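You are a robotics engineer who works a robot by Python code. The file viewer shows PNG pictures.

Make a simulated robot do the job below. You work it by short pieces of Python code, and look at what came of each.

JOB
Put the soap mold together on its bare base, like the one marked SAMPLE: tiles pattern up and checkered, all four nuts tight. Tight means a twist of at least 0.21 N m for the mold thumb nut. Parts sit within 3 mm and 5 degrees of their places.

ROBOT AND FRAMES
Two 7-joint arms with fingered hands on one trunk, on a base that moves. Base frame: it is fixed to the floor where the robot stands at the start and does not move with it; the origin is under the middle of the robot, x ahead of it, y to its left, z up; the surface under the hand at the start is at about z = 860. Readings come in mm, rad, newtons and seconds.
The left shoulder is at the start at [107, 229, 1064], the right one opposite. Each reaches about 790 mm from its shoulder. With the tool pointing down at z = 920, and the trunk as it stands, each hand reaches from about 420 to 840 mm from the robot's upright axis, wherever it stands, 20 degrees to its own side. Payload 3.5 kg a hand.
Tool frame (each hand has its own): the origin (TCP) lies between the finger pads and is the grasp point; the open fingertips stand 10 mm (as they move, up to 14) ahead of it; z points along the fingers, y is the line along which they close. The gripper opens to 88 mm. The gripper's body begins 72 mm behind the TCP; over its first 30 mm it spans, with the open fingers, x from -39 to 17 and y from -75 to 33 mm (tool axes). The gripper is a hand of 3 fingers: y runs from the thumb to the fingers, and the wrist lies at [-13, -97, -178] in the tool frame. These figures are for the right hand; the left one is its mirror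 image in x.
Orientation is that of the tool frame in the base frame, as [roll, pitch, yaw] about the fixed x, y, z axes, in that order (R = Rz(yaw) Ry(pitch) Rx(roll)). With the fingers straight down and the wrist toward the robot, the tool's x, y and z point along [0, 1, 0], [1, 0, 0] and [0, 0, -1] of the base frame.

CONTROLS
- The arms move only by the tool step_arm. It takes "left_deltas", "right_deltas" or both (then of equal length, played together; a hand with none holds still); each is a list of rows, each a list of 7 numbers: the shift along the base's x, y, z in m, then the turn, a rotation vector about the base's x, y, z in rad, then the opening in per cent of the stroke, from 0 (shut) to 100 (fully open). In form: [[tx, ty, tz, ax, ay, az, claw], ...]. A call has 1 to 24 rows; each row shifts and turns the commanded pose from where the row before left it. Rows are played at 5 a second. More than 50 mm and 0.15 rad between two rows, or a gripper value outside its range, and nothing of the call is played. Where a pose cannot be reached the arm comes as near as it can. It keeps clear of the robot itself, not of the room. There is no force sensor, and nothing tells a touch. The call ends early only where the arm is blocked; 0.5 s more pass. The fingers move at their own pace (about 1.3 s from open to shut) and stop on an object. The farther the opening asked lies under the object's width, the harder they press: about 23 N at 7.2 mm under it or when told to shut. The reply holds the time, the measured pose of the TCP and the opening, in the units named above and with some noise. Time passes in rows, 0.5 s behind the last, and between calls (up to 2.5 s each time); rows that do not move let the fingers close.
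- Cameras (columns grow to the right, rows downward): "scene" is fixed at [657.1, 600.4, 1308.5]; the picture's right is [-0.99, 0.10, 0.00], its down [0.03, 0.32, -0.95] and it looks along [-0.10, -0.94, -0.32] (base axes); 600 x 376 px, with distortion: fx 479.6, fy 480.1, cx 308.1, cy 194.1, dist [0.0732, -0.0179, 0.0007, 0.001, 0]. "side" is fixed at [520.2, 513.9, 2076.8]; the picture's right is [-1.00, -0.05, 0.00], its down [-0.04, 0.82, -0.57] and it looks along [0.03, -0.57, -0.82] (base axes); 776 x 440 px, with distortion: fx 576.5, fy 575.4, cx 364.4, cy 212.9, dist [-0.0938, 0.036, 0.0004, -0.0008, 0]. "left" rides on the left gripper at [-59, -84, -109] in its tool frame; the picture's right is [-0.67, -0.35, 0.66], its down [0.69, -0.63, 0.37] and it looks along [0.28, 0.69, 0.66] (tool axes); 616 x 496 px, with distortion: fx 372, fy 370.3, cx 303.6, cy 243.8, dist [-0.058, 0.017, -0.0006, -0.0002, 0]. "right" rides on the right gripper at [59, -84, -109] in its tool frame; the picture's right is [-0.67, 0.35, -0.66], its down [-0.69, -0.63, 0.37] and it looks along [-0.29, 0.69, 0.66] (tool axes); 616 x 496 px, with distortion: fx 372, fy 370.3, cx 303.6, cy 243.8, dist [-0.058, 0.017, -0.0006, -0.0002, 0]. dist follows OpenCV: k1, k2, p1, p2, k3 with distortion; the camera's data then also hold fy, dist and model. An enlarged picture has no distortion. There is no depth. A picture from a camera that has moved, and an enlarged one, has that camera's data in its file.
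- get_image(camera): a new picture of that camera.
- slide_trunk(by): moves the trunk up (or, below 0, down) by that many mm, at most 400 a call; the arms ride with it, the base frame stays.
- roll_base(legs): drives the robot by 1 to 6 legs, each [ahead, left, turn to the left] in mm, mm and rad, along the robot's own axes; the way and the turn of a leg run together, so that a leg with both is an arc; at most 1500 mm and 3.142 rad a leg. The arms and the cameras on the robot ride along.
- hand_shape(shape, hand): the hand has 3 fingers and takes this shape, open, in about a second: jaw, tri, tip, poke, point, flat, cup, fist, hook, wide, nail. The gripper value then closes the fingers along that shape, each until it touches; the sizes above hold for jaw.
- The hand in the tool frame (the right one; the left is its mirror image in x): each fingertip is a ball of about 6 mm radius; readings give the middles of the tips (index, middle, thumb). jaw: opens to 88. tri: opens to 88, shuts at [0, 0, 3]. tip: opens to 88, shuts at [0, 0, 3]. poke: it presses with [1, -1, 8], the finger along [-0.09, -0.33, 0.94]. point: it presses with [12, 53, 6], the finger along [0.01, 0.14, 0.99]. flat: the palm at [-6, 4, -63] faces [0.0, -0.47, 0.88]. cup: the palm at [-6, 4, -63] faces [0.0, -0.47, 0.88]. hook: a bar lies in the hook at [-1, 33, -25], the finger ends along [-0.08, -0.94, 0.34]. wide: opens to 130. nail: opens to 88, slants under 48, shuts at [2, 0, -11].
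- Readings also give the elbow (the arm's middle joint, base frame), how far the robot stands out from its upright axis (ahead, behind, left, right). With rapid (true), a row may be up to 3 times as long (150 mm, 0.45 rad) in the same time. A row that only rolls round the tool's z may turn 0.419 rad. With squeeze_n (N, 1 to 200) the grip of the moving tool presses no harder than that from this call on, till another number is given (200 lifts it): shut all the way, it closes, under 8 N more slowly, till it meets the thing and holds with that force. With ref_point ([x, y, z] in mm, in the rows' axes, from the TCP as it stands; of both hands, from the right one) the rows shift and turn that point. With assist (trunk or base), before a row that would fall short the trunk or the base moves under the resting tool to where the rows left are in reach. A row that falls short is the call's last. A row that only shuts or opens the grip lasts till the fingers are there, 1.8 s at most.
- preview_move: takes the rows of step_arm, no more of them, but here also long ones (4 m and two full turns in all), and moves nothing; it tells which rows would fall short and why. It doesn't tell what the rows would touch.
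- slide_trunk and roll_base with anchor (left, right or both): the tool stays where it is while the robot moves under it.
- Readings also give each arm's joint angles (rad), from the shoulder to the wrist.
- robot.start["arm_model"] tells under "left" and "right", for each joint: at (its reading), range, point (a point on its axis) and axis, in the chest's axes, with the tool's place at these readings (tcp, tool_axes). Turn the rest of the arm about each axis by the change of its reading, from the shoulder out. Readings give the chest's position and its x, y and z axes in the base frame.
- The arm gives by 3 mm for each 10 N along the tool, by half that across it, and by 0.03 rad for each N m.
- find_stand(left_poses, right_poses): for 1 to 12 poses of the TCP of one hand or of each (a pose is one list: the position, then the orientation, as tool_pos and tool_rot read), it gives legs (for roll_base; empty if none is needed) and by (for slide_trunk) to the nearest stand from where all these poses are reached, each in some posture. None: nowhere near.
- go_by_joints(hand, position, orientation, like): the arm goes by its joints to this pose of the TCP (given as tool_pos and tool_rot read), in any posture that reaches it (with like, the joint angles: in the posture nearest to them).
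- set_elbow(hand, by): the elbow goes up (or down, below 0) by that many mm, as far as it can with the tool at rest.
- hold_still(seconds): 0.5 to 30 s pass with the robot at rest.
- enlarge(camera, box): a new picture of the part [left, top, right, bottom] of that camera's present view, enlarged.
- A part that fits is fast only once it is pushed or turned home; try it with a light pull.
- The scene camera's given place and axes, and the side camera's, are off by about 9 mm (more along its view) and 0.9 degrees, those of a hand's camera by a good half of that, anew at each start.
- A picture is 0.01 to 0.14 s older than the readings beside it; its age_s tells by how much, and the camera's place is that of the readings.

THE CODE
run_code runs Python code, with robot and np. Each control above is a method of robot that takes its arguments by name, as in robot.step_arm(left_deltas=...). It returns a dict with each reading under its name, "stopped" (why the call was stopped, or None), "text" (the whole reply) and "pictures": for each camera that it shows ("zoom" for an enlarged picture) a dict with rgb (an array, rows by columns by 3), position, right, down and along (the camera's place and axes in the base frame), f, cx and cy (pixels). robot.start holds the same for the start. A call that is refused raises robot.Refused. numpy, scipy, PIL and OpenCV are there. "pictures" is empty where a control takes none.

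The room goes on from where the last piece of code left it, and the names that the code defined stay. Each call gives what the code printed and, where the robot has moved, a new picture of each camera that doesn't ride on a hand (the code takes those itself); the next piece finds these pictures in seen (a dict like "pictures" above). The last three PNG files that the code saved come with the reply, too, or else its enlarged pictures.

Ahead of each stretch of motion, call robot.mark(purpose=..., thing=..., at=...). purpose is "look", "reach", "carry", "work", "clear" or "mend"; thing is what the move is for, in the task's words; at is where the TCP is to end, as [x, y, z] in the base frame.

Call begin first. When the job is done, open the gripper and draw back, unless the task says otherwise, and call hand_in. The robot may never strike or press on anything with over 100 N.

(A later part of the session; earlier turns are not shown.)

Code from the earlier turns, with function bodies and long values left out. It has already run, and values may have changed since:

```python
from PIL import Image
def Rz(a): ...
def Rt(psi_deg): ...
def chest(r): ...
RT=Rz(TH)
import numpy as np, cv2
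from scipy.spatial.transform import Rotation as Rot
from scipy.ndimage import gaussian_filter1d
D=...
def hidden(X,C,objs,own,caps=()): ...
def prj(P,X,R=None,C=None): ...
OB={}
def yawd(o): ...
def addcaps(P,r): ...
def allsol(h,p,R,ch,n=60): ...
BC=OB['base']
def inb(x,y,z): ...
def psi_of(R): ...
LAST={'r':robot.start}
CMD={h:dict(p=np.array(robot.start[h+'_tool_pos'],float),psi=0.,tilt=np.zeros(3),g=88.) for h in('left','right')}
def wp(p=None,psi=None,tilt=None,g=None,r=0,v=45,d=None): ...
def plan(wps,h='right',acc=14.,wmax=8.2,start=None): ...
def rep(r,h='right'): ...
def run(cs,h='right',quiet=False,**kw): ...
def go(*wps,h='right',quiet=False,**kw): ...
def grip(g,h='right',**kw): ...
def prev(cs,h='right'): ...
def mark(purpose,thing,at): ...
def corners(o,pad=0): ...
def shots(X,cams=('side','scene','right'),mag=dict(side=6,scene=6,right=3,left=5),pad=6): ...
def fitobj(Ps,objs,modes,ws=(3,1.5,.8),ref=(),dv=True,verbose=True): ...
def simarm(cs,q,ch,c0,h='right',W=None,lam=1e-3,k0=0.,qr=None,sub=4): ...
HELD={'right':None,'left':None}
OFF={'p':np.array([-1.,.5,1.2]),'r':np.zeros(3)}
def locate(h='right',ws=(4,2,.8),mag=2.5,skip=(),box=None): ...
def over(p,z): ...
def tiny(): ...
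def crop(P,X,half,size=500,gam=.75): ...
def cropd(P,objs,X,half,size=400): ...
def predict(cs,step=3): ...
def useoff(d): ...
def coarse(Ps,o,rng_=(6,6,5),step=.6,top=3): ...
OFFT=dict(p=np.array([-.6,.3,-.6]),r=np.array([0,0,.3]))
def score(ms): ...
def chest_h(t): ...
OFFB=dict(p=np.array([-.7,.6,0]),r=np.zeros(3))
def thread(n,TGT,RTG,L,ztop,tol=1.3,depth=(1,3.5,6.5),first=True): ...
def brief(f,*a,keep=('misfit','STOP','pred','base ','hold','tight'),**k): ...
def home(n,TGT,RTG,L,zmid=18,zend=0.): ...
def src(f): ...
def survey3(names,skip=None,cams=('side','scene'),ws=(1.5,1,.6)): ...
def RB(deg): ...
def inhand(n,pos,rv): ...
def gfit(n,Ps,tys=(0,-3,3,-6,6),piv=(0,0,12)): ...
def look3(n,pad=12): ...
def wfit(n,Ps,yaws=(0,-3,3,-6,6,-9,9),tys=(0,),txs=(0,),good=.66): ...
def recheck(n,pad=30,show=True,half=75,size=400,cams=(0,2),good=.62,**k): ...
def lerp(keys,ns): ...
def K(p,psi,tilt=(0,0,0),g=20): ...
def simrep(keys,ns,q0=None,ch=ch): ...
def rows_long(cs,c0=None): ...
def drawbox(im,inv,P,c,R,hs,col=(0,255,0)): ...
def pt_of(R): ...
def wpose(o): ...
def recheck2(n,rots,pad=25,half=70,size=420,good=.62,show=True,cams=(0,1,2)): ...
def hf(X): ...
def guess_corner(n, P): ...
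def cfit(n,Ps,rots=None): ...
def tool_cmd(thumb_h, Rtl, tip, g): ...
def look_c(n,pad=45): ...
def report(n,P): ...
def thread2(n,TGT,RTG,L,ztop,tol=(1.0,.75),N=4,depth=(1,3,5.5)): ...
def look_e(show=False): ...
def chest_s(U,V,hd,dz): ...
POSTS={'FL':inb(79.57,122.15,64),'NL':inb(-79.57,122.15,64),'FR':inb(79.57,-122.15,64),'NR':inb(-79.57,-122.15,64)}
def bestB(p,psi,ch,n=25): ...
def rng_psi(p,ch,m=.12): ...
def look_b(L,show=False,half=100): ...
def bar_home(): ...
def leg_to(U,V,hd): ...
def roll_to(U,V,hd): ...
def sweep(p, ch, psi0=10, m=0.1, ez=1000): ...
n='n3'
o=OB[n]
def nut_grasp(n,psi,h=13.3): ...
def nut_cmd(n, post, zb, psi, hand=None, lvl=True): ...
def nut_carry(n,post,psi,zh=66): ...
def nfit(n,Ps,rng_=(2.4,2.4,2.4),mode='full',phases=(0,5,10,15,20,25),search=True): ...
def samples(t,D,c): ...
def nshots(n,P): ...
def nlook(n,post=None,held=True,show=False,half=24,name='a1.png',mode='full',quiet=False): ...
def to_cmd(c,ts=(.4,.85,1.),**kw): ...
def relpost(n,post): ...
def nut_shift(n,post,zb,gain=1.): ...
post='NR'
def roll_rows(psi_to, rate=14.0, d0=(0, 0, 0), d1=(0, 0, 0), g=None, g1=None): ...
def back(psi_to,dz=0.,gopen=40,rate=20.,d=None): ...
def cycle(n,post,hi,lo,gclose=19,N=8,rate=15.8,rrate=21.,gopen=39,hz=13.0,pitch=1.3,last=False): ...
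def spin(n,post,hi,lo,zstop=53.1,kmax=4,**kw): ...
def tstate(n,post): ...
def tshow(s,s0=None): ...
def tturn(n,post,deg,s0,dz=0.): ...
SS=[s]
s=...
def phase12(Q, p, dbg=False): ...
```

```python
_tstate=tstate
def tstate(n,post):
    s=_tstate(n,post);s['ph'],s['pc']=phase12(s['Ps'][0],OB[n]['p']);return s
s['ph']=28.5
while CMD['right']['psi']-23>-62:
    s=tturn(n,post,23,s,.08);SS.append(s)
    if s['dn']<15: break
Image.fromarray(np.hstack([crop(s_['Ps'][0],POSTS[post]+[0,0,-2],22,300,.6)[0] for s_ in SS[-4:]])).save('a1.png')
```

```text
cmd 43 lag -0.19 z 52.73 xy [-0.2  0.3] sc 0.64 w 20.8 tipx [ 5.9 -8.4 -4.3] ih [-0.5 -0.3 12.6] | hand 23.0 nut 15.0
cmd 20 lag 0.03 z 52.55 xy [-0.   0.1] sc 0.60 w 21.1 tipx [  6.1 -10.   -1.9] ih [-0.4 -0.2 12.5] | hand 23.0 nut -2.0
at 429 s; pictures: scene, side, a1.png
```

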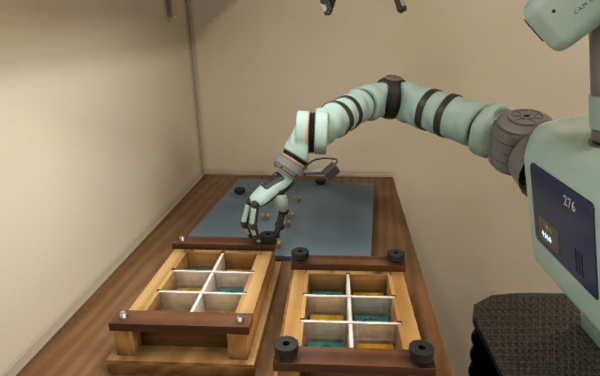

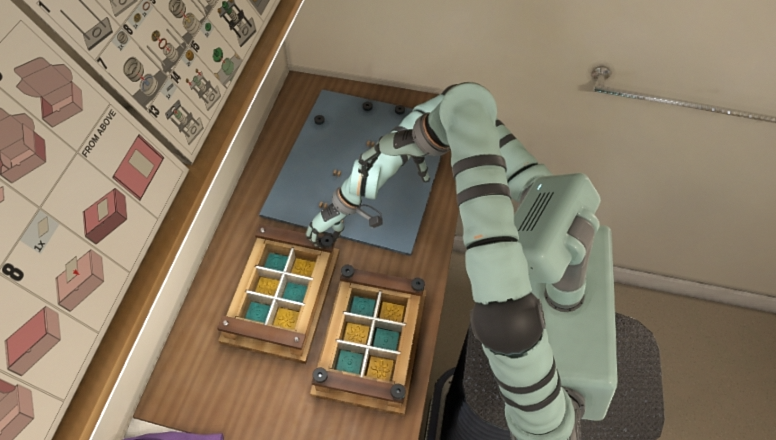

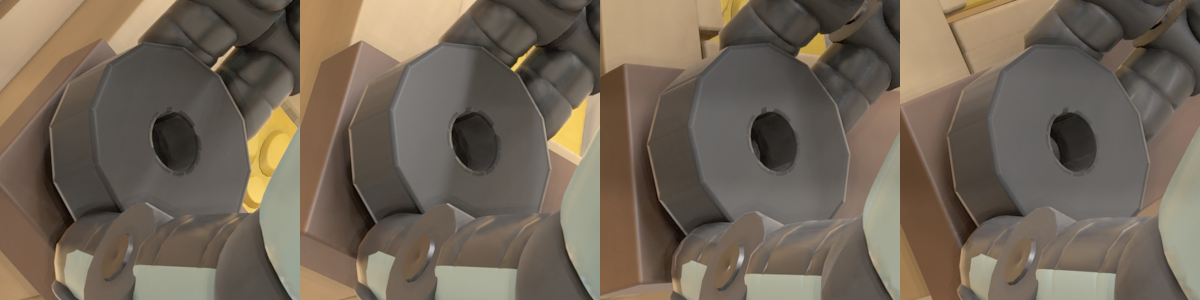

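```python
for k in range(7):
    s=tturn(n,post,4.5,s,0.);SS.append(s);print('      ph',s['ph'],s['tips'][:,1:].ravel(),'off',s['off'])
tiny()
```

```text
cmd 16 lag -0.19 z 52.48 xy [-0.  0.] sc 0.60 w 21.1 tipx [  4.6 -10.   -0.3] ih [ 0.   0.  12.6] | hand 4.5 nut 5.5
      ph 10.0 [ 16.4   3.4  16.4   2.2 -18.3   3.1] off [-3.22 -1.11 -0.46]
cmd 11 lag -0.14 z 52.48 xy [0.  0.1] sc 0.63 w 21.1 tipx [  4.6 -10.   -0.3] ih [ 0.1  0.2 12.7] | hand 4.5 nut 7.5
      ph 2.5 [ 16.4   3.4  16.4   2.2 -18.3   3.1] off [-3.38 -1.19 -0.4 ]
cmd 6 lag -0.09 z 52.47 xy [-0.   0.1] sc 0.63 w 20.9 tipx [  4.6 -10.   -0.3] ih [ 0.1  0.1 12.8] | hand 4.5 nut 5.0
      ph 27.5 [ 16.4   3.4  16.4   2.2 -18.3   3.1] off [-3.33 -1.09 -0.33]
cmd 2 lag -0.20 z 52.47 xy [-0.1  0.1] sc 0.63 w 21.0 tipx [ 5.  -9.5  0.7] ih [ 0.3  0.1 12.7] | hand 4.5 nut 4.5
      ph 23.0 [ 17.    3.   15.8   1.3 -18.3   2. ] off [-3.39 -1.3  -0.46]
cmd -2 lag -0.15 z 52.51 xy [-0.2  0.3] sc 0.60 w 21.0 tipx [ 5.  -9.2 -0.9] ih [ 0.5  0.  12.7] | hand 4.5 nut 4.0
      ph 19.0 [ 17.    3.   16.7   1.9 -18.4   2. ] off [-3.44 -1.18 -0.36]
cmd -7 lag -0.14 z 52.52 xy [-0.2  0.4] sc 0.61 w 21.0 tipx [ 5.  -9.2 -0.9] ih [ 0.5  0.1 12.7] | hand 4.5 nut 5.0
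      ph 14.0 [ 17.    3.   16.7   1.9 -18.4   2. ] off [-3.5  -1.17 -0.39]
cmd -12 lag -0.11 z 52.48 xy [-0.1  0.3] sc 0.61 w 21.2 tipx [ 5.  -9.2 -0.9] ih [ 0.3  0.2 12.7] | hand 4.5 nut 4.0
      ph 10.0 [ 17.    3.   16.7   1.9 -18.4   2. ] off [-3.55 -1.05 -0.36]
at 433 s; pictures: scene, side
```

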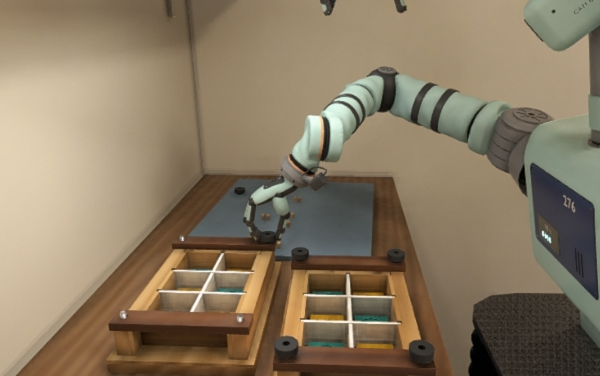

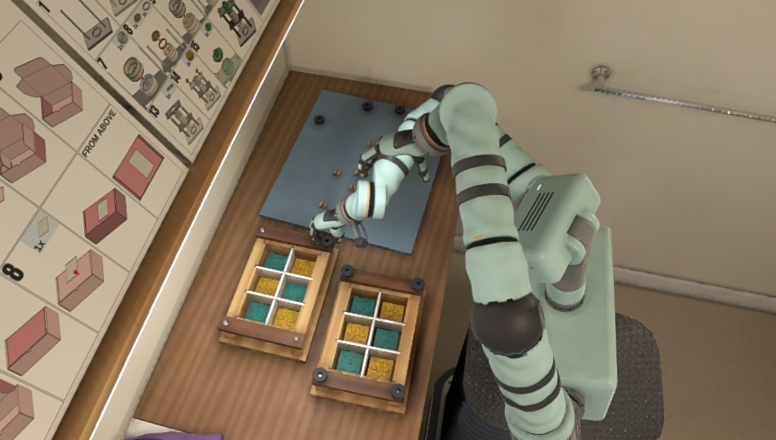

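```python
while CMD['right']['psi']-16>-62:
    s=tturn(n,post,16,s,.05);SS.append(s)
    if s['dn']<6: break
Image.fromarray(np.hstack([crop(s_['Ps'][0],POSTS[post]+[0,0,-2],22,300,.6)[0] for s_ in SS[-3:]]+[crop(s['Ps'][2],POSTS[post]+[0,0,-6],22,300,.6)[0]])).save('a1.png')
```

```text
cmd -28 lag 0.05 z 52.64 xy [-0.2  0.7] sc 0.58 w 21.3 tipx [ 5.  -9.2 -0.5] ih [ 0.7  0.2 12.4] | hand 16.0 nut 12.0
cmd -44 lag 0.19 z 52.56 xy [0.  0.6] sc 0.63 w 21.3 tipx [ 5.  -9.2 -0.5] ih [ 0.9  0.2 12.3] | hand 16.0 nut 15.0
cmd -60 lag -0.17 z 52.22 xy [-0.  -0.2] sc 0.66 w 21.3 tipx [ 5.  -8.3  0.1] ih [ 0.6  0.9 12.9] | hand 16.0 nut 17.5
at 435 s; pictures: scene, side, a1.png
```

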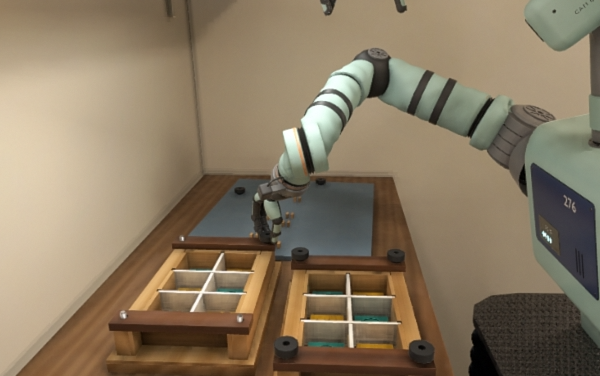

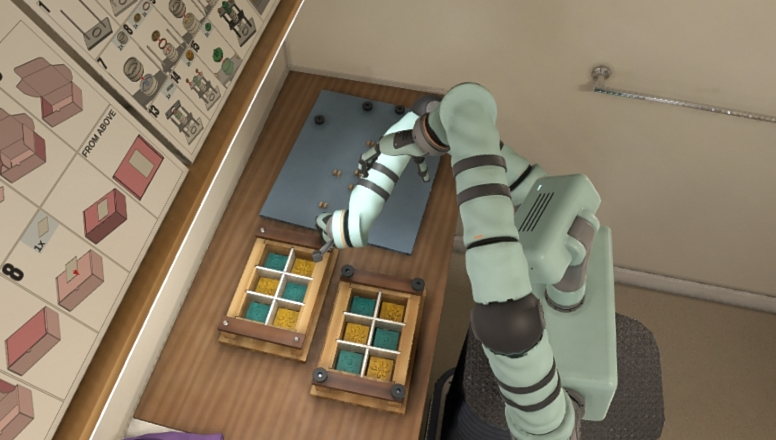

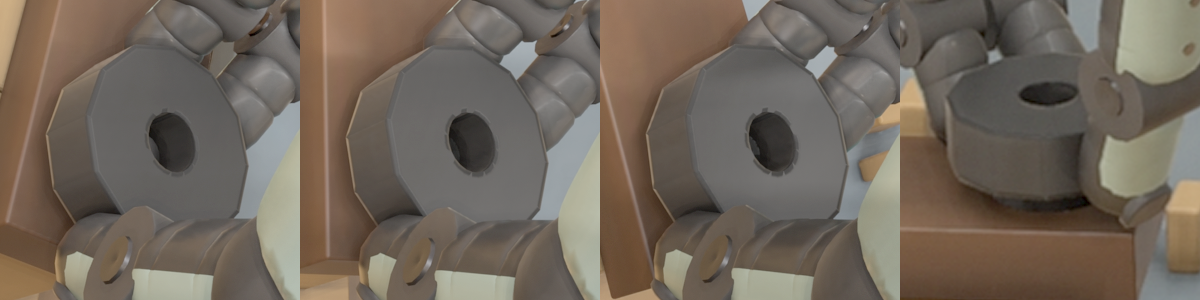

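```python
r=back(90,dz=0.1,gopen=39,rate=22.)
r=grip(10,squeeze_n=200,quiet=True);s=tstate(n,post);tshow(s);SS=[s]
while CMD['right']['psi']-18>-62:
    s=tturn(n,post,18,s,.03);SS.append(s)
    if s['dn']<9: break
Image.fromarray(np.hstack([crop(s_['Ps'][0],POSTS[post]+[0,0,-2],22,300,.6)[0] for s_ in SS[-4:]])).save('a1.png')
```

```text
t438.5 p [ 649.9 -186.   946.6] err [-2.66  0.48  1.07] rot [ 0.53  0.1  -0.21] w 38.7 q [ 1.53  1.04 -1.11  1.41  2.6  -1.55 -0.61] elb [ 466. -327. 1104.] 
cmd 90 lag -0.37 z 52.63 xy [-0.5  0.3] sc 0.71 w 20.1 tipx [ 5.8 -9.7  0.4] ih [ 0.5 -0.  12.8]
cmd 72 lag -0.02 z 52.64 xy [-0.4  0.3] sc 0.68 w 19.5 tipx [ 5.8 -9.7 -3.9] ih [-0.5 -0.4 12.8] | hand 18.0 nut 6.0
at 441 s; pictures: scene, side, a1.png
```

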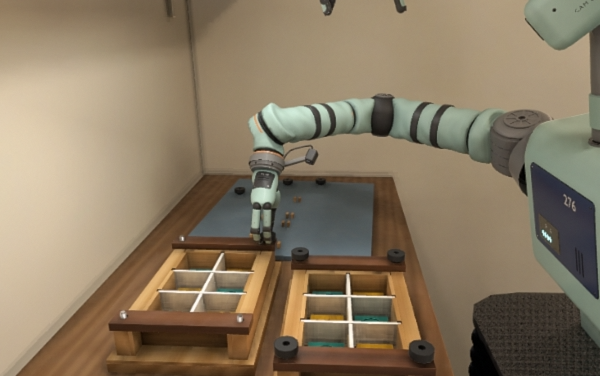

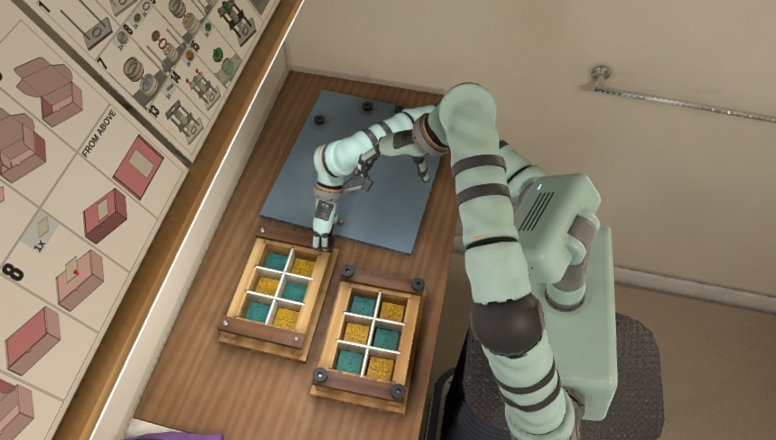

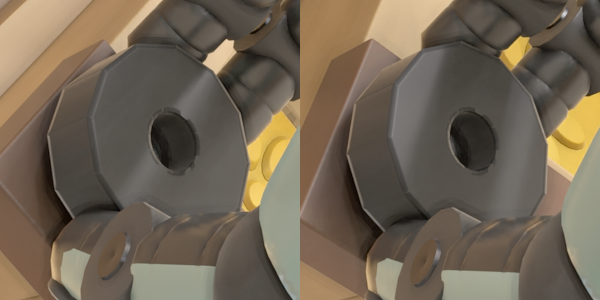

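```python
for k in range(4):
    s=tturn(n,post,10,s,.02);SS.append(s);print('      ph',s['ph'],s['tips'][:,1:].ravel(),'off',s['off'])
Image.fromarray(np.hstack([crop(s_['Ps'][0],POSTS[post]+[0,0,-2],26,300,.6)[0] for s_ in SS[-4:]])).save('a1.png')
```

```text
cmd 62 lag 0.21 z 52.47 xy [-0.3 -0.1] sc 0.66 w 19.2 tipx [ 5.7 -9.7 -0.4] ih [-1.4 -0.8 12.6] | hand 10.0 nut 4.5
      ph 14.0 [ 15.5   3.   14.7   3.  -19.5   2.5] off [-4.37  0.27 -0.35]
cmd 52 lag 0.02 z 52.35 xy [-0.2  0.3] sc 0.64 w 19.3 tipx [ 5.7 -9.2  0.2] ih [-1.6 -0.2 12.9] | hand 10.0 nut 10.0
      ph 4.0 [ 15.5   3.   15.5   3.5 -17.5   2.1] off [-4.42  0.36 -0.23]
cmd 42 lag 0.30 z 52.30 xy [-0.3  0.3] sc 0.62 w 19.3 tipx [ 5.7 -9.2  0.2] ih [-1.9 -0.3 12.9] | hand 10.0 nut 7.0
      ph 27.0 [ 15.5   3.   15.5   3.5 -17.5   2.1] off [-4.42  0.9  -0.19]
cmd 32 lag 0.40 z 52.14 xy [0. 0.] sc 0.60 w 19.3 tipx [ 5.7 -9.2 -2.5] ih [-2.9 -0.1 13. ] | hand 10.0 nut 4.5
      ph 22.5 [ 15.5   3.   15.5   3.5 -17.9   1.5] off [-4.68  1.49 -0.24]
at 444 s; pictures: scene, side, a1.png
```

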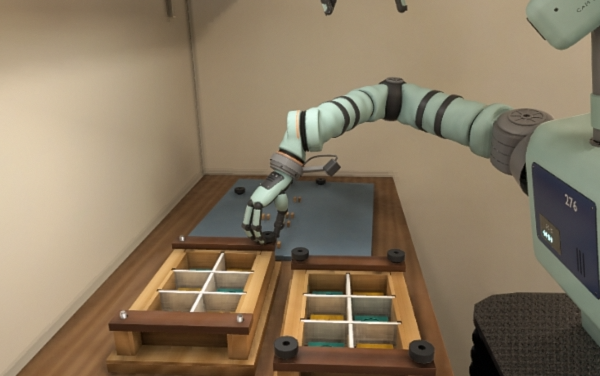

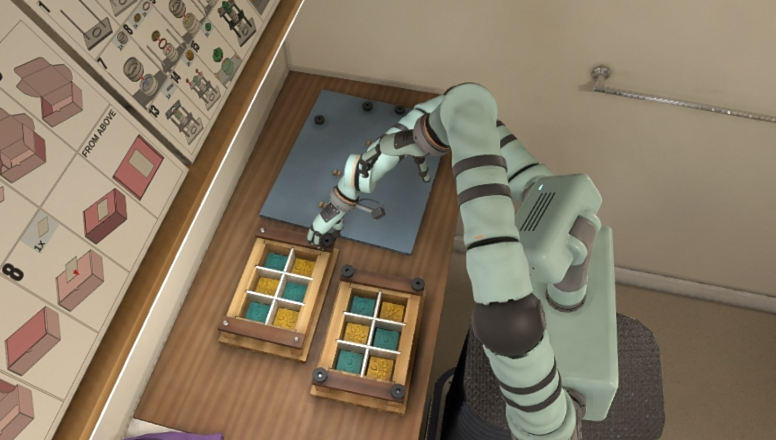

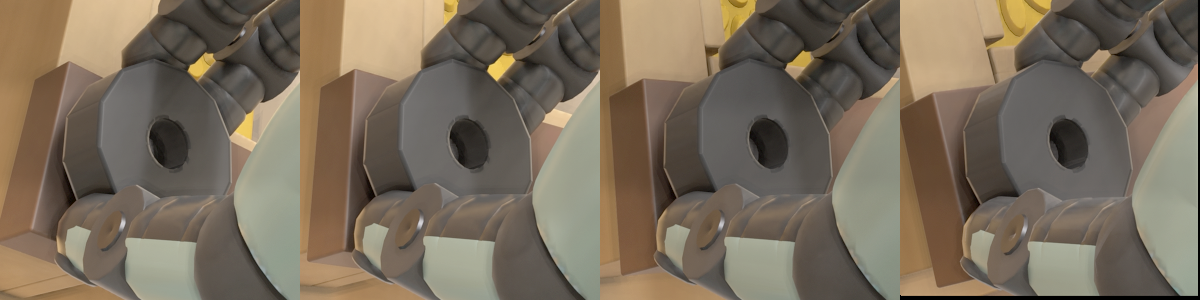

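```python
for k in range(5):
    s=tturn(n,post,10,s,.0);SS.append(s);print('      ph',s['ph'],s['tips'][:,1:].ravel(),'off',s['off'])
    if np.abs(s['ih'][:2]).max()>5 or (k>=2 and sum(x['dn'] for x in SS[-3:])<3): break
Image.fromarray(np.hstack([crop(s_['Ps'][0],POSTS[post]+[0,0,-2],26,300,.6)[0] for s_ in SS[-4:]])).save('a1.png')
```

```text
cmd 22 lag 0.37 z 52.03 xy [ 0. -0.] sc 0.63 w 19.6 tipx [ 5.7 -9.2 -2.5] ih [-3.4  0.  12.9] | hand 10.0 nut 6.5
      ph 16.0 [ 15.5   3.   15.5   3.5 -17.9   1.5] off [-4.5   1.94 -0.42]
cmd 12 lag -0.03 z 53.59 xy [-1.5 -3.5] sc 0.41 w 11.3 tipx [ 3.8 -9.9  9.5] ih [-5.9 -6.9 11.5] | hand 10.0 nut 0.0
      ph 16.0 [ 8.   1.4 11.4  2.9  6.2 -4. ] off [ 0.27  3.03 -0.32]
at 445 s; pictures: scene, side, a1.png
```

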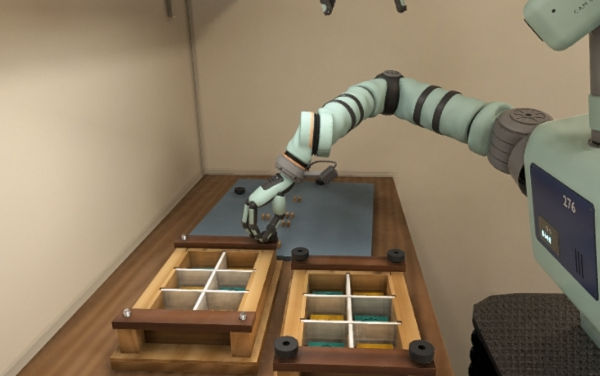

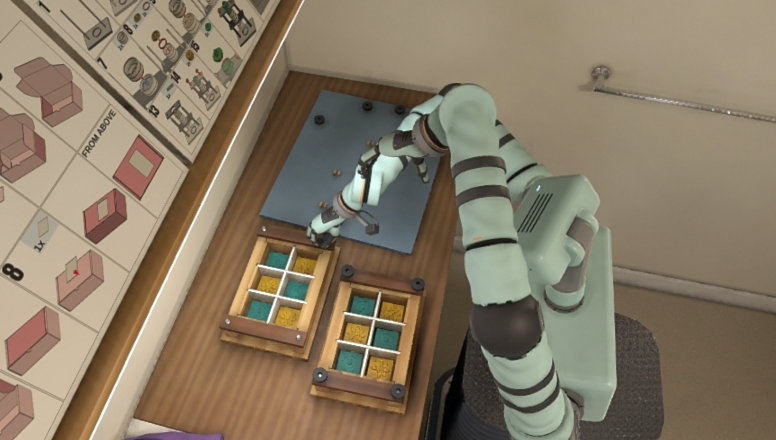

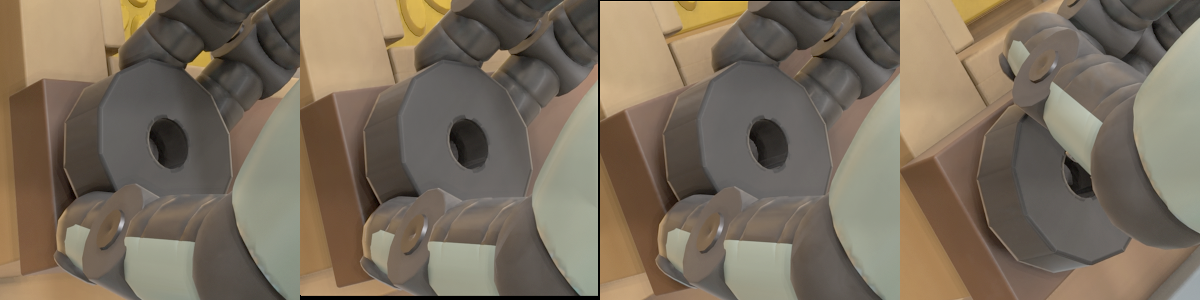

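```python
MOLD=['wallF','wallN','endR','endL','ldiv','sdivL','sdivR','barF','barN','y1','y2','y3','g1','g2','g3','n3']
def refit_mold(cams=('side','scene'),rng_=(12,12,0.01),verbose=True):
    # the base and all that stands on it are moved as one
    global POSTS
    Pb=shots(corners(BC,20),cams)
    for Q in Pb: addcaps(Q,LAST['r'])
    p0,R0=BC['p'].copy(),BC['R'].copy();loc={k:(R0.T@(OB[k]['p']-p0),R0.T@OB[k]['R']) for k in MOLD}
    def setb(p,R):
        BC['p'],BC['R']=p.copy(),R.copy()
        for k,(lp,lR) in loc.items(): OB[k]['p']=p+R@lp;OB[k]['R']=R@lR
    best=None
    for dy in(0,-1.2,1.2,-2.4,2.4):
        setb(p0,Rz(np.radians(dy))@R0);d=coarse(Pb,BC,rng_,.6,1)[0];setb(p0+d*[1,1,0],BC['R'])
        for w in(3,1.5,.8):
            ms=fitobj(Pb,[BC],['xyy'],ws=(w,),verbose=False);setb(BC['p'],BC['R'])
        s=score(ms)
        if best is None or s>best[0]: best=(s,BC['p'].copy(),BC['R'].copy())
        if s>.62: break
    setb(best[1],best[2])
    POSTS={'FL':inb(79.57,122.15,64),'NL':inb(-79.57,122.15,64),'FR':inb(79.57,-122.15,64),'NR':inb(-79.57,-122.15,64)}
    if verbose: print('base',BC['p'],'%.2f'%yawd(BC),'moved',BC['p']-p0,'%.2f'%np.degrees(Rot.from_matrix(BC['R']@R0.T).as_rotvec()[2]),'sc %.2f'%best[0])
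    return Pb
OB['n3']['p']=POSTS['NR']+[0,0,52.1-64];OB['n3']['R']=np.eye(3)
Pb=refit_mold();yb=yawd(BC)
Image.fromarray(np.hstack([cropd(Q,[BC,OB['barN'],OB['barF'],OB['n3']],inb(0,0,25),175,600) for Q in Pb])).save('a1.png')
print(LAST['r']['right_fingertips'],LAST['r']['right_tool_pos'],CMD['right'])
```

```text
base [745.94 -85.5  880.  ] -10.00 moved [-3.34 -4.22  0.  ] 0.18 sc 0.74
[[3.8, 8.0, 1.4], [-9.9, 11.4, 2.9], [9.5, 6.2, -4.0]] [650.9, -184.1, 945.3] {'p': array([ 652.56, -186.48,  945.42]), 'psi': np.float64(12.000000000000014), 'tilt': array([-0., -0.,  0.]), 'g': 10}
at 445 s; pictures: a1.png
```

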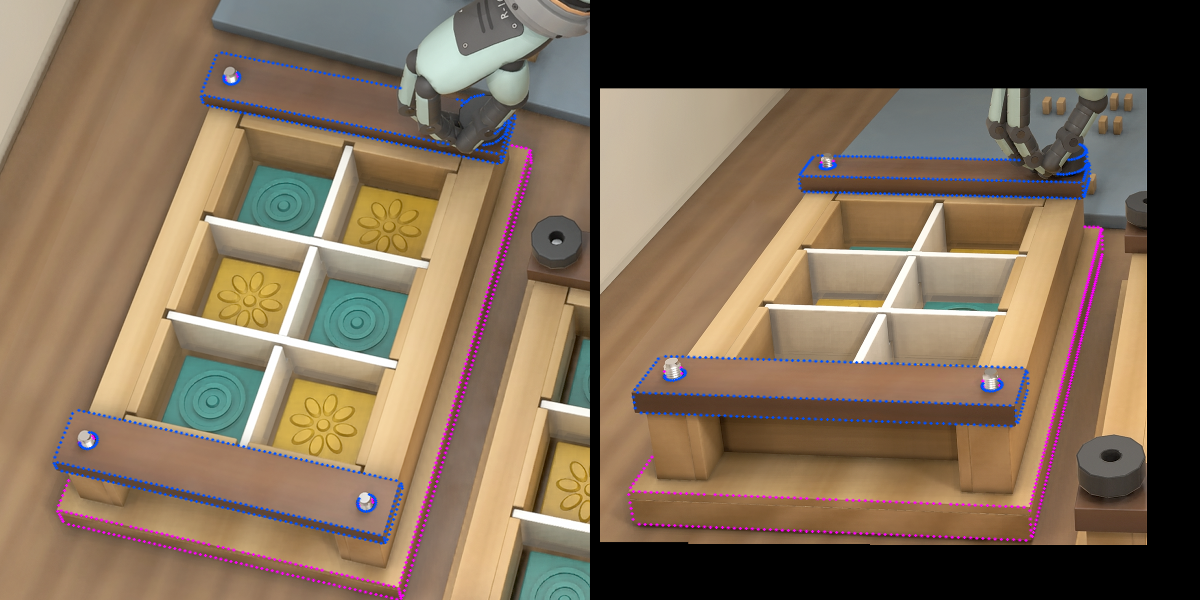

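```python
mark('mend','thumb nut',POSTS[post]+[0,0,1])
OFF['p']=np.array([-3.2,0.2,0.]);c0=dict(CMD['right'])
def nut_tcp(post,zb,psi,ih=(0.6,-0.5),hz=12.9): return POSTS[post]+[0,0,zb-64+hz]-Rt(psi)@[ih[0],ih[1],0]-OFF['p']
p1=nut_tcp(post,52.1,45)
cs=[dict(c0,p=c0['p']+[0,0,3],g=24),dict(c0,p=c0['p']+[-1,-2,6],g=42),dict(c0,p=over(p1,c0['p'][2]+6),g=42,psi=20.),dict(c0,p=over(p1,c0['p'][2]+6),g=42,psi=28.),dict(c0,p=over(p1,c0['p'][2]+5),g=42,psi=36.)]
r=run(cs);print(r['right_fingertips'])
Pb=refit_mold();Ps=nlook(n,post,held=False,show=True)
```

```text
t446.8 p [ 647.5 -191.7  951.1] err [-2.85  0.54  0.68] rot [ 0.73 -0.3  -0.06] w 43.6 q [ 1.66  1.28 -1.33  1.87  1.85 -0.98  0.49] elb [ 428. -371. 1152.] 
[[5.2, 27.6, 3.1], [-9.5, 26.8, 2.7], [-0.1, -27.9, 2.9]]
base [745.88 -85.6  880.  ] -10.00 moved [-0.06 -0.1   0.  ] 0.00 sc 0.73
nut n3 sc 0.59 n=[88, 88, 89] inhand [ 0.32 -0.83 18.35] tilt(tool) [0. 0.] phase 16.9 in-hand phase 11.0 off [-3.38  0.48  0.29]
    rel post [-0.15  0.23 52.34] tilt [-0.2 -0.5]
at 447 s; pictures: scene, side, a1.png
```

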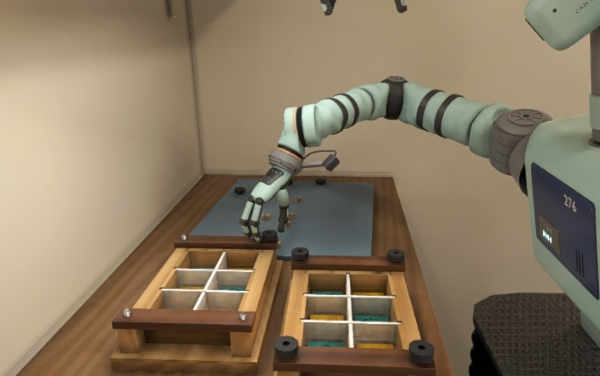

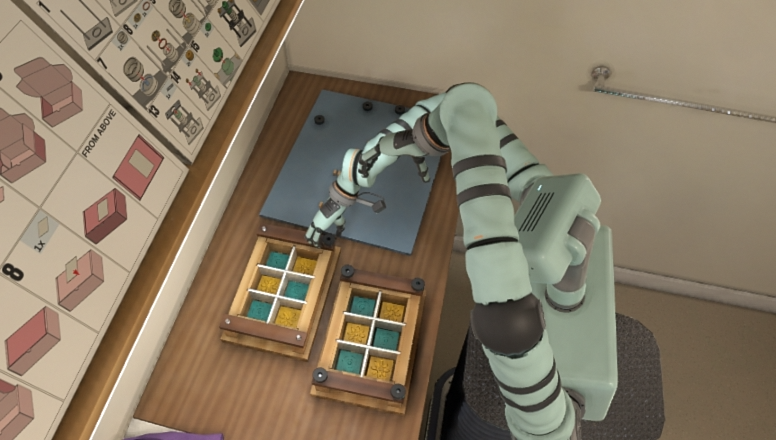

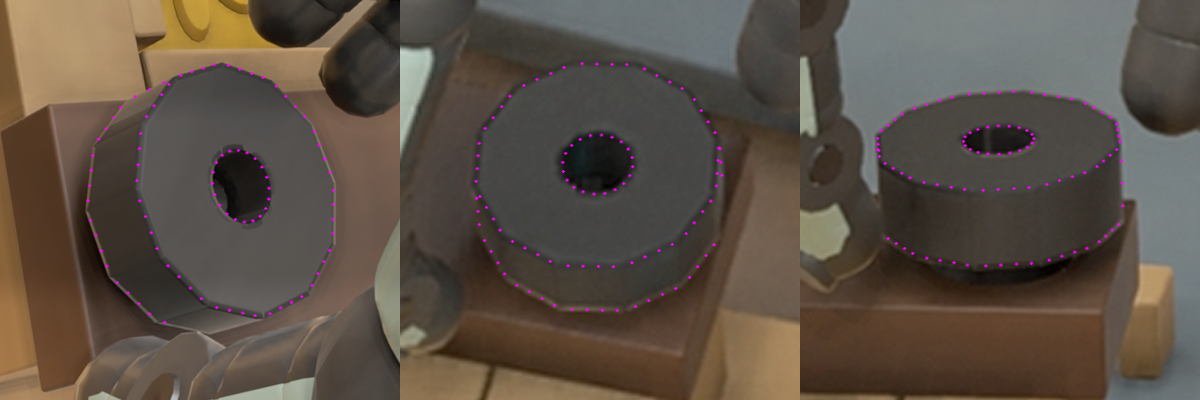

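```python
mark('work','thumb nut',POSTS[post]+[0,0,1])
c0=CMD['right'];run([dict(c0,p=c0['p']-[0,0,d],g=36) for d in(3,5.4)],quiet=True)
s=tstate(n,post);tshow(s)
r=grip(10,squeeze_n=200,quiet=True);s=tstate(n,post);tshow(s);SS=[s]
for k in range(4):
    s=tturn(n,post,8,s,.0);SS.append(s);print('      ph',s['ph'],s['tips'][:,1:].ravel(),'off',s['off'])
    if np.abs(s['ih'][:2]).max()>2.3 or s['psi']-s['cmd']-(SS[0]['psi']-SS[0]['cmd'])>.75: break
Image.fromarray(np.hstack([crop(s_['Ps'][0],POSTS[post]+[0,0,-2],26,300,.6)[0] for s_ in SS[-4:]])).save('a1.png')
```

```text
cmd 36 lag -0.20 z 52.40 xy [-0.   0.3] sc 0.60 w 36.5 tipx [ 5.3 -9.7  0.1] ih [-0.  -0.5 12.7]
cmd 36 lag -0.16 z 52.21 xy [-0.3  0.3] sc 0.60 w 20.7 tipx [ 5.  -9.9 -0.2] ih [-0.6 -0.  12.8]
cmd 28 lag 0.14 z 52.23 xy [-0.4  0.2] sc 0.62 w 19.9 tipx [  5.1 -10.7  -3.1] ih [-1.6 -0.3 12.7] | hand 8.0 nut 0.0
      ph 15.5 [ 16.    3.5  16.8   3.7 -18.4   1.4] off [-4.83  1.86 -0.12]
cmd 20 lag 0.06 z 52.22 xy [-0.4  0.2] sc 0.63 w 19.3 tipx [  6.3 -10.7  -3.1] ih [-0.4 -0.7 12.6] | hand 8.0 nut -0.5
      ph 16.0 [ 15.6   3.3  16.8   3.7 -18.4   1.4] off [-3.92  0.91 -0.14]
cmd 12 lag 0.18 z 52.22 xy [-0.3  0.2] sc 0.62 w 19.3 tipx [  6.4 -10.4  -5.3] ih [ 0.  -0.7 12.6] | hand 8.0 nut 0.0
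      ph 16.0 [ 15.3   3.1  15.    2.3 -17.7   2.3] off [-3.61  0.37 -0.24]
cmd 4 lag 0.26 z 52.26 xy [-0.3  0.3] sc 0.62 w 18.9 tipx [  6.3 -10.4  -5.5] ih [ 0.5 -0.6 12.5] | hand 8.0 nut 0.5
      ph 15.5 [ 15.7   3.2  15.    2.3 -16.7   2.2] off [-3.73  0.02 -0.28]
at 452 s; pictures: scene, side, a1.png
```

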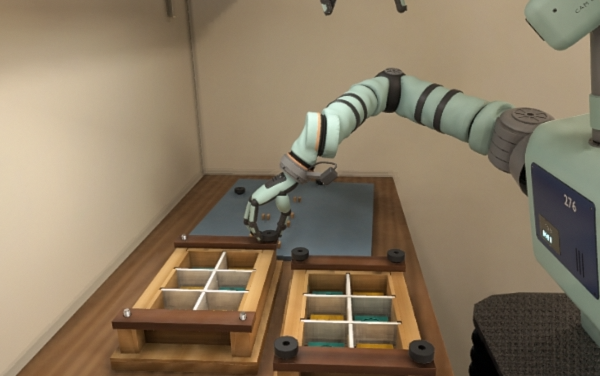

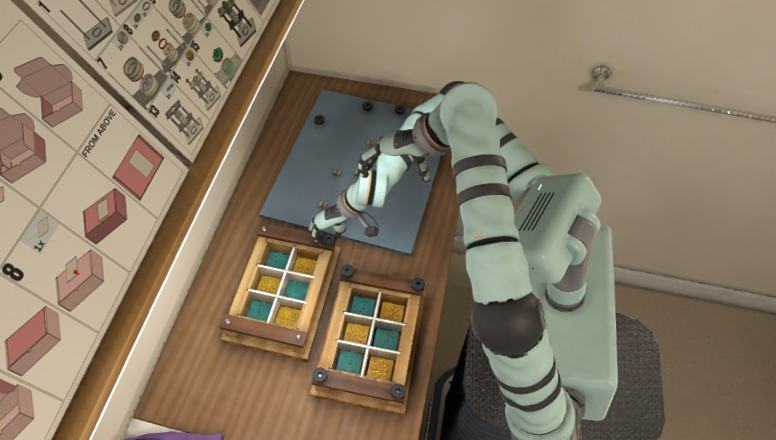

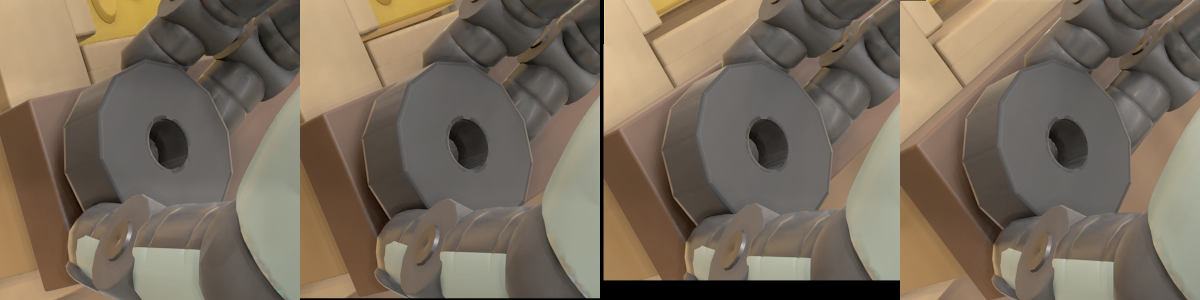

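```python
mark('clear','thumb nut',POSTS[post]+[0,0,28])
r=grip(41,quiet=True);s2=tstate(n,post);tshow(s2,s);HELD['right']=None
c0=CMD['right'];r=run([dict(c0,p=c0['p']+[0,0,d]) for d in(5,14,22)],quiet=True)
Pb=refit_mold();Ps=nlook(n,post,held=False);TIGHT={'NR':dict(n=n,z=relpost(n,post)[2],ph=phase12(Ps[0],o['p'])[0])};print(TIGHT)
```

```text
cmd 4 lag -0.04 z 52.37 xy [-0.1  0.1] sc 0.61 w 41.0 tipx [  4.5 -10.3  -0.8] ih [-0.4 -1.7 13.5] | hand 0.0 nut 0.0
base [745.84 -85.59 880.  ] -10.01 moved [-0.04  0.01  0.  ] -0.01 sc 0.77
nut n3 sc 0.61 n=[79, 88, 91] inhand [-1.41 -0.82 35.19] tilt(tool) [ 0.1 -0.4] phase 16.9 in-hand phase 13.0 off [-3.59  1.6   0.53]
    rel post [-0.14  0.18 52.34] tilt [-0.5 -0.4]
{'NR': {'n': 'n3', 'z': np.float64(52.342062326944756), 'ph': np.float64(15.5)}}
at 454 s; pictures: scene, side
```

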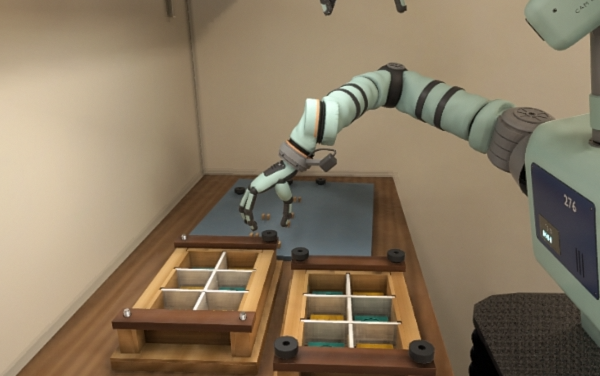

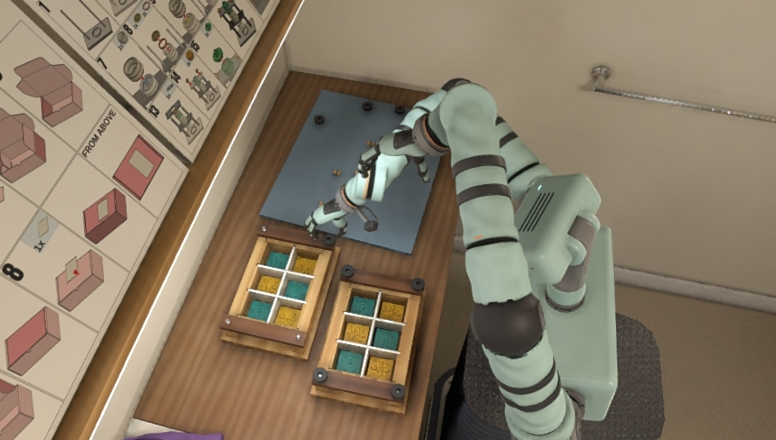

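```python
def nut_fetch(n,psi,z=972):
    o=OB[n];useoff(OFFT);g=nut_grasp(n,psi);mark('reach','thumb nut',g)
    w=[wp(over(g-OFF['p'],z),psi,np.zeros(3),g=42,r=45),wp(g+[0,0,22]-OFF['p'])]
    if CMD['right']['p'][2]<z-8: w=[wp(over(CMD['right']['p'],z),r=8)]+w
    cs=plan(w);predict(cs);assert prev(cs)
    r=run(cs);P=locate(skip=[n]);o['R']=Rz(np.radians(yawd(o)));Ps=nshots(n,P);nfit(n,Ps,mode='xyy',rng_=(2.4,2.4,.01));print(n,o['p'],'%.2f'%o['score']);assert o['score']>.45
    g=nut_grasp(n,psi);mark('reach','thumb nut',g)
    r=go(wp(g-OFF['p'],psi-OFF['r'][2],g=37,v=14));r=grip(19,squeeze_n=8);print(r['right_fingertips'])
    Ps=nlook(n,held=False,show=True);HELD['right']=n;return Ps
OFFT['p']=np.array([-3.3,0.5,0.1]);n='n4';o=OB[n]
Ps=nut_fetch(n,-10)
```

```text
pred end [ 1.45  1.86 -1.76  1.16  2.73 -0.81 -0.54] elb [ 272. -449. 1170.] minz 1169 minV -449 margin 0.13 j5 err 0.0
16 every row is in reach
t457.7 p [ 488.3 -685.1  907.2] err [-4.    0.54  1.75] rot [ 0.38 -0.16 -0.07] w 42.1 q [ 1.29  1.86 -1.59  1.16  2.72 -0.81 -0.52] elb [ 271. -452. 1166.] 
loc n=201/202 med=0.13 in=89% true [ 488.65 -685.35  905.67] off [-3.65  0.29  0.22] [ 0.46 -0.11 -0.18] dv [ 0.49 -0.12  1.21] [-0.1   0.01  0.08]
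n4 [ 487.91 -685.57  870.25] 0.55
t459.3 p [ 489.3 -684.5  883.8] err [-3.33  1.05  0.47] rot [ 0.4  -0.05 -0.25] w 36.9 q [ 1.24  1.83 -1.59  1.15  2.77 -0.76 -0.59] elb [ 276. -453. 1160.] 
t460.6 p [ 489.3 -684.6  883.9] err [-3.33  0.95  0.57] rot [ 0.4  -0.05 -0.25] w 24.1 q [ 1.24  1.83 -1.59  1.15  2.77 -0.76 -0.59] elb [ 276. -453. 1160.] 
[[5.5, 17.8, 2.9], [-9.2, 17.8, 2.9], [-0.1, -18.6, 1.4]]
nut n4 sc 0.68 n=[61, 74, 70] inhand [-1.41  0.25 12.36] tilt(tool) [-0.7  0.6] phase 24.6 in-hand phase 4.8 off [-3.13  0.56 -0.02]
at 461 s; pictures: scene, side, a1.png
```

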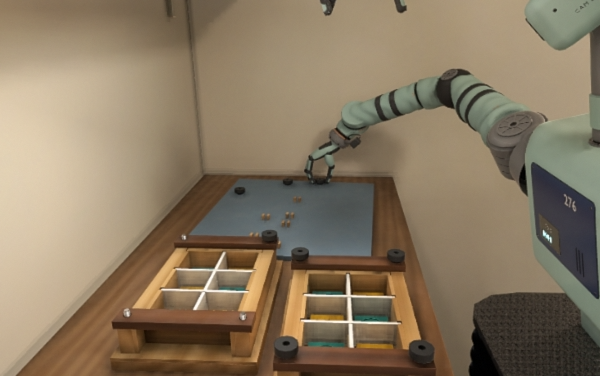

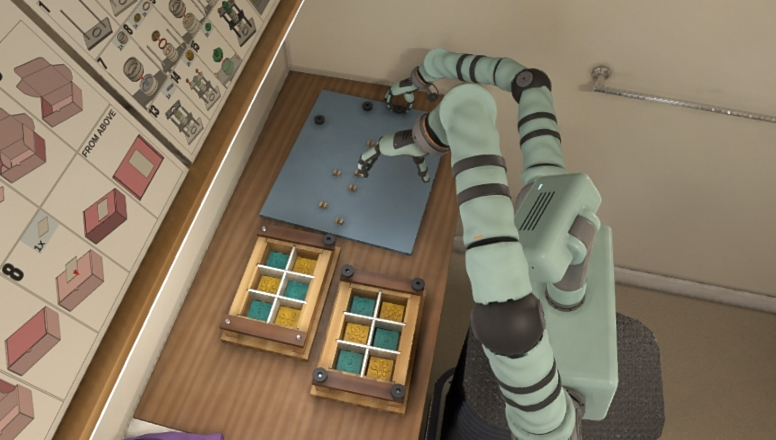

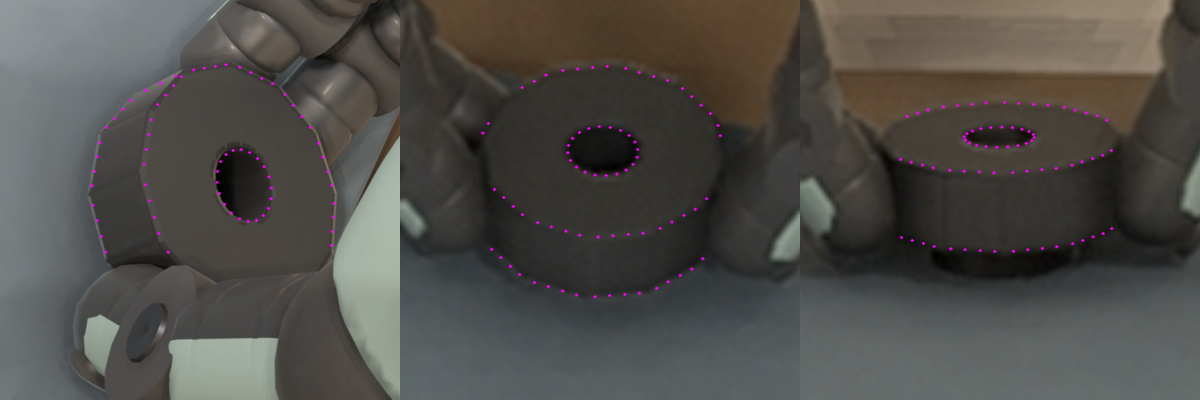

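```python
post='NL';OFFB['p']=np.array([-3.0,0.8,0.]);OFFB['r']=np.array([.2,.1,0.])
def sim_nut(n,post,hi,lo):
    useoff(OFFB);c=nut_cmd(n,post,66,hi,lvl=False)
    cs=plan([wp(over(CMD['right']['p'],972),r=50),wp(over(c['p'],972),c['psi'],c['tilt'],r=10),wp(c['p'])]);k=len(cs)
    cs=cs+[dict(cs[-1],p=cs[-1]['p']-[0,0,10],psi=x) for x in np.linspace(hi,lo,13)]
    out=simarm(cs,LAST['r']['right_joint angles'],chest(LAST['r']),CMD['right'])
    print('carry max err %.1f'%max(x[2] for x in out[:k]),'max q5 %.2f'%max(x[0][4] for x in out[:k]))
    for c,(q,e,er) in list(zip(cs,out))[k::2]: print(round(c['psi']),q,(RT.T@e).round(),round(er,1))
sim_nut(n,post,112,-62)
```

```text
carry max err 0.0 max q5 2.78
112 [ 1.85  0.27 -1.27  0.67  2.76 -1.75 -0.81] [ 510.  -89. 1118.] 0.0
83 [ 1.86  0.51 -1.41  1.15  2.45 -1.17 -0.38] [ 516. -156. 1139.] 0.0
54 [ 2.06  0.6  -1.7   1.42  2.1  -0.76  0.29] [ 504. -167. 1197.] 0.0
25 [ 2.35  0.48 -2.06  1.53  1.82 -0.63  1.19] [ 472. -117. 1264.] 0.0
-4 [ 2.51  0.28 -2.21  1.48  1.96 -0.82  1.79] [ 439.  -54. 1285.] 0.0
-33 [ 2.55  0.09 -2.29  1.28  2.35 -1.15  2.14] [ 420.   -3. 1270.] 0.0
-62 [ 2.47 -0.09 -2.38  0.91  2.79 -1.61  2.48] [ 418.   35. 1224.] 0.0
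at 461 s; pictures: none, as the robot has not moved
```

```python
def sim_stroke(post,hi,lo,ez,ch=None,show=True):
    ch=ch or chest(LAST['r']);p=POSTS[post]+[0,0,3];Q,E,mg=allsol('right',p,Rt(hi),ch,80);s=(Q[:,5]<0)&(Q[:,2]<-.1)&(Q[:,0]>0)
    if not s.any(): print('none');return
    q0=Q[s][np.abs(E[s][:,2]-ez).argmin()];cs=[K(p,x) for x in np.linspace(hi,lo,13)];out=simarm(cs,q0,ch,cs[0])
    for c,(q,e,er) in list(zip(cs,out))[::3]: print('  ',round(c['psi']),q,(RT.T@e).round(),round(er,1))
for ez in(1095,1075,1055): print(ez);sim_stroke('NL',112,-62,ez)
```

```text
1095
   112 [ 1.76  0.21 -0.98  0.62  2.52 -1.89 -0.72] [ 508.  -81. 1095.] 0.0
   68 [ 1.7   0.52 -1.16  1.28  2.02 -1.22  0.07] [ 518. -172. 1099.] 0.0
   25 [ 1.89  0.56 -1.43  1.52  1.57 -1.2   1.26] [ 514. -168. 1152.] 0.0
   -18 [ 2.09  0.37 -1.63  1.4   1.76 -1.61  2.2 ] [ 500.  -98. 1190.] 0.0
   -62 [ 2.19  0.06 -1.81  0.9   2.33 -2.01  2.79] [ 467.   -9. 1183.] 0.0
1075
   112 [ 1.69  0.13 -0.63  0.62  2.26 -2.05 -0.62] [ 503.  -71. 1075.] 0.0
   68 [ 1.5   0.36 -0.76  1.27  1.8  -1.57  0.17] [ 510. -151. 1033.] 0.0
   25 [ 1.55  0.41 -0.94  1.51  1.41 -1.64  1.22] [ 514. -159. 1049.] 0.0
   -18 [ 1.72  0.29 -1.11  1.39  1.54 -2.12  2.24] [ 513. -105. 1084.] 0.0
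   -62 [ 1.99  0.07 -1.42  0.9   2.11 -2.35  2.98] [ 484.  -23. 1138.] 0.0
1055
   112 [ 1.63 -0.02 -0.11  0.61  1.89 -2.32 -0.5 ] [ 492.  -45. 1056.] 0.0
   68 [ 1.33  0.03 -0.23  1.26  1.51 -2.05  0.21] [478. -84. 971.] 0.0
   25 [ 1.25 -0.01 -0.36  1.5   1.08 -2.12  1.01] [463. -76. 947.] 0.0
   -18 [ 1.29 -0.24 -0.31  1.37  0.72 -2.49  1.77] [436. -14. 953.] 0.0
   -62 [ 1.59 -0.38 -0.09  0.8   0.72 -2.8   2.69] [ 431.   38. 1026.] 9.0
at 461 s; pictures: none, as the robot has not moved
```

```python
r=nut_carry(n,post,110)
ez=r['right_elbow'][2];print(ez)
if ez>1102:
    r=robot.set_elbow(hand='right',by=float(1094-ez));LAST['r']=r;rep(r)
Ps=nlook(n,post,show=True)
c0=CMD['right'];cs=[dict(c0,p=c0['p']-[0,0,10],psi=x) for x in np.linspace(110,-62,13)];out=simarm(cs,LAST['r']['right_joint angles'],chest(LAST['r']),c0)
for c,(q,e,er) in list(zip(cs,out))[::3]: print('  ',round(c['psi']),q,(RT.T@e).round(),round(er,1))
```

```text
pred end [ 1.86  0.3  -1.26  0.71  2.74 -1.73 -0.76] elb [ 511.  -95. 1124.] minz 1123 minV -451 margin 0.11 j5 err 0.0
22 every row is in reach
t465.6 p [688.6  51.  959.2] err [-1.88  3.99  0.84] rot [ 0.23  0.29 -0.08] w 23.7 q [ 1.77  0.26 -1.    0.71  2.54 -1.85 -0.66] elb [ 509.  -92. 1100.] 
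1100.0
nut n4 sc 0.74 n=[63, 4, 19] inhand [-2.5   0.3  12.05] tilt(tool) [1.3 0.9] phase 24.3 in-hand phase 4.5 off [-3.4   3.12  0.43]
    rel post [ 0.15  2.77 66.73] tilt [-1.6  0.3]
   110 [ 1.76  0.25 -1.    0.72  2.52 -1.83 -0.67] [ 511.  -91. 1097.] 0.0
   67 [ 1.73  0.53 -1.19  1.32  2.01 -1.2   0.12] [ 518. -173. 1108.] 0.0
   24 [ 1.93  0.56 -1.46  1.54  1.58 -1.2   1.3 ] [ 512. -164. 1163.] 0.0
   -19 [ 2.13  0.37 -1.66  1.41  1.79 -1.59  2.21] [ 496.  -92. 1202.] 0.0
   -62 [ 2.23  0.07 -1.85  0.92  2.37 -1.98  2.79] [ 463.   -5. 1193.] 0.0
at 466 s; pictures: scene, side, a1.png
```

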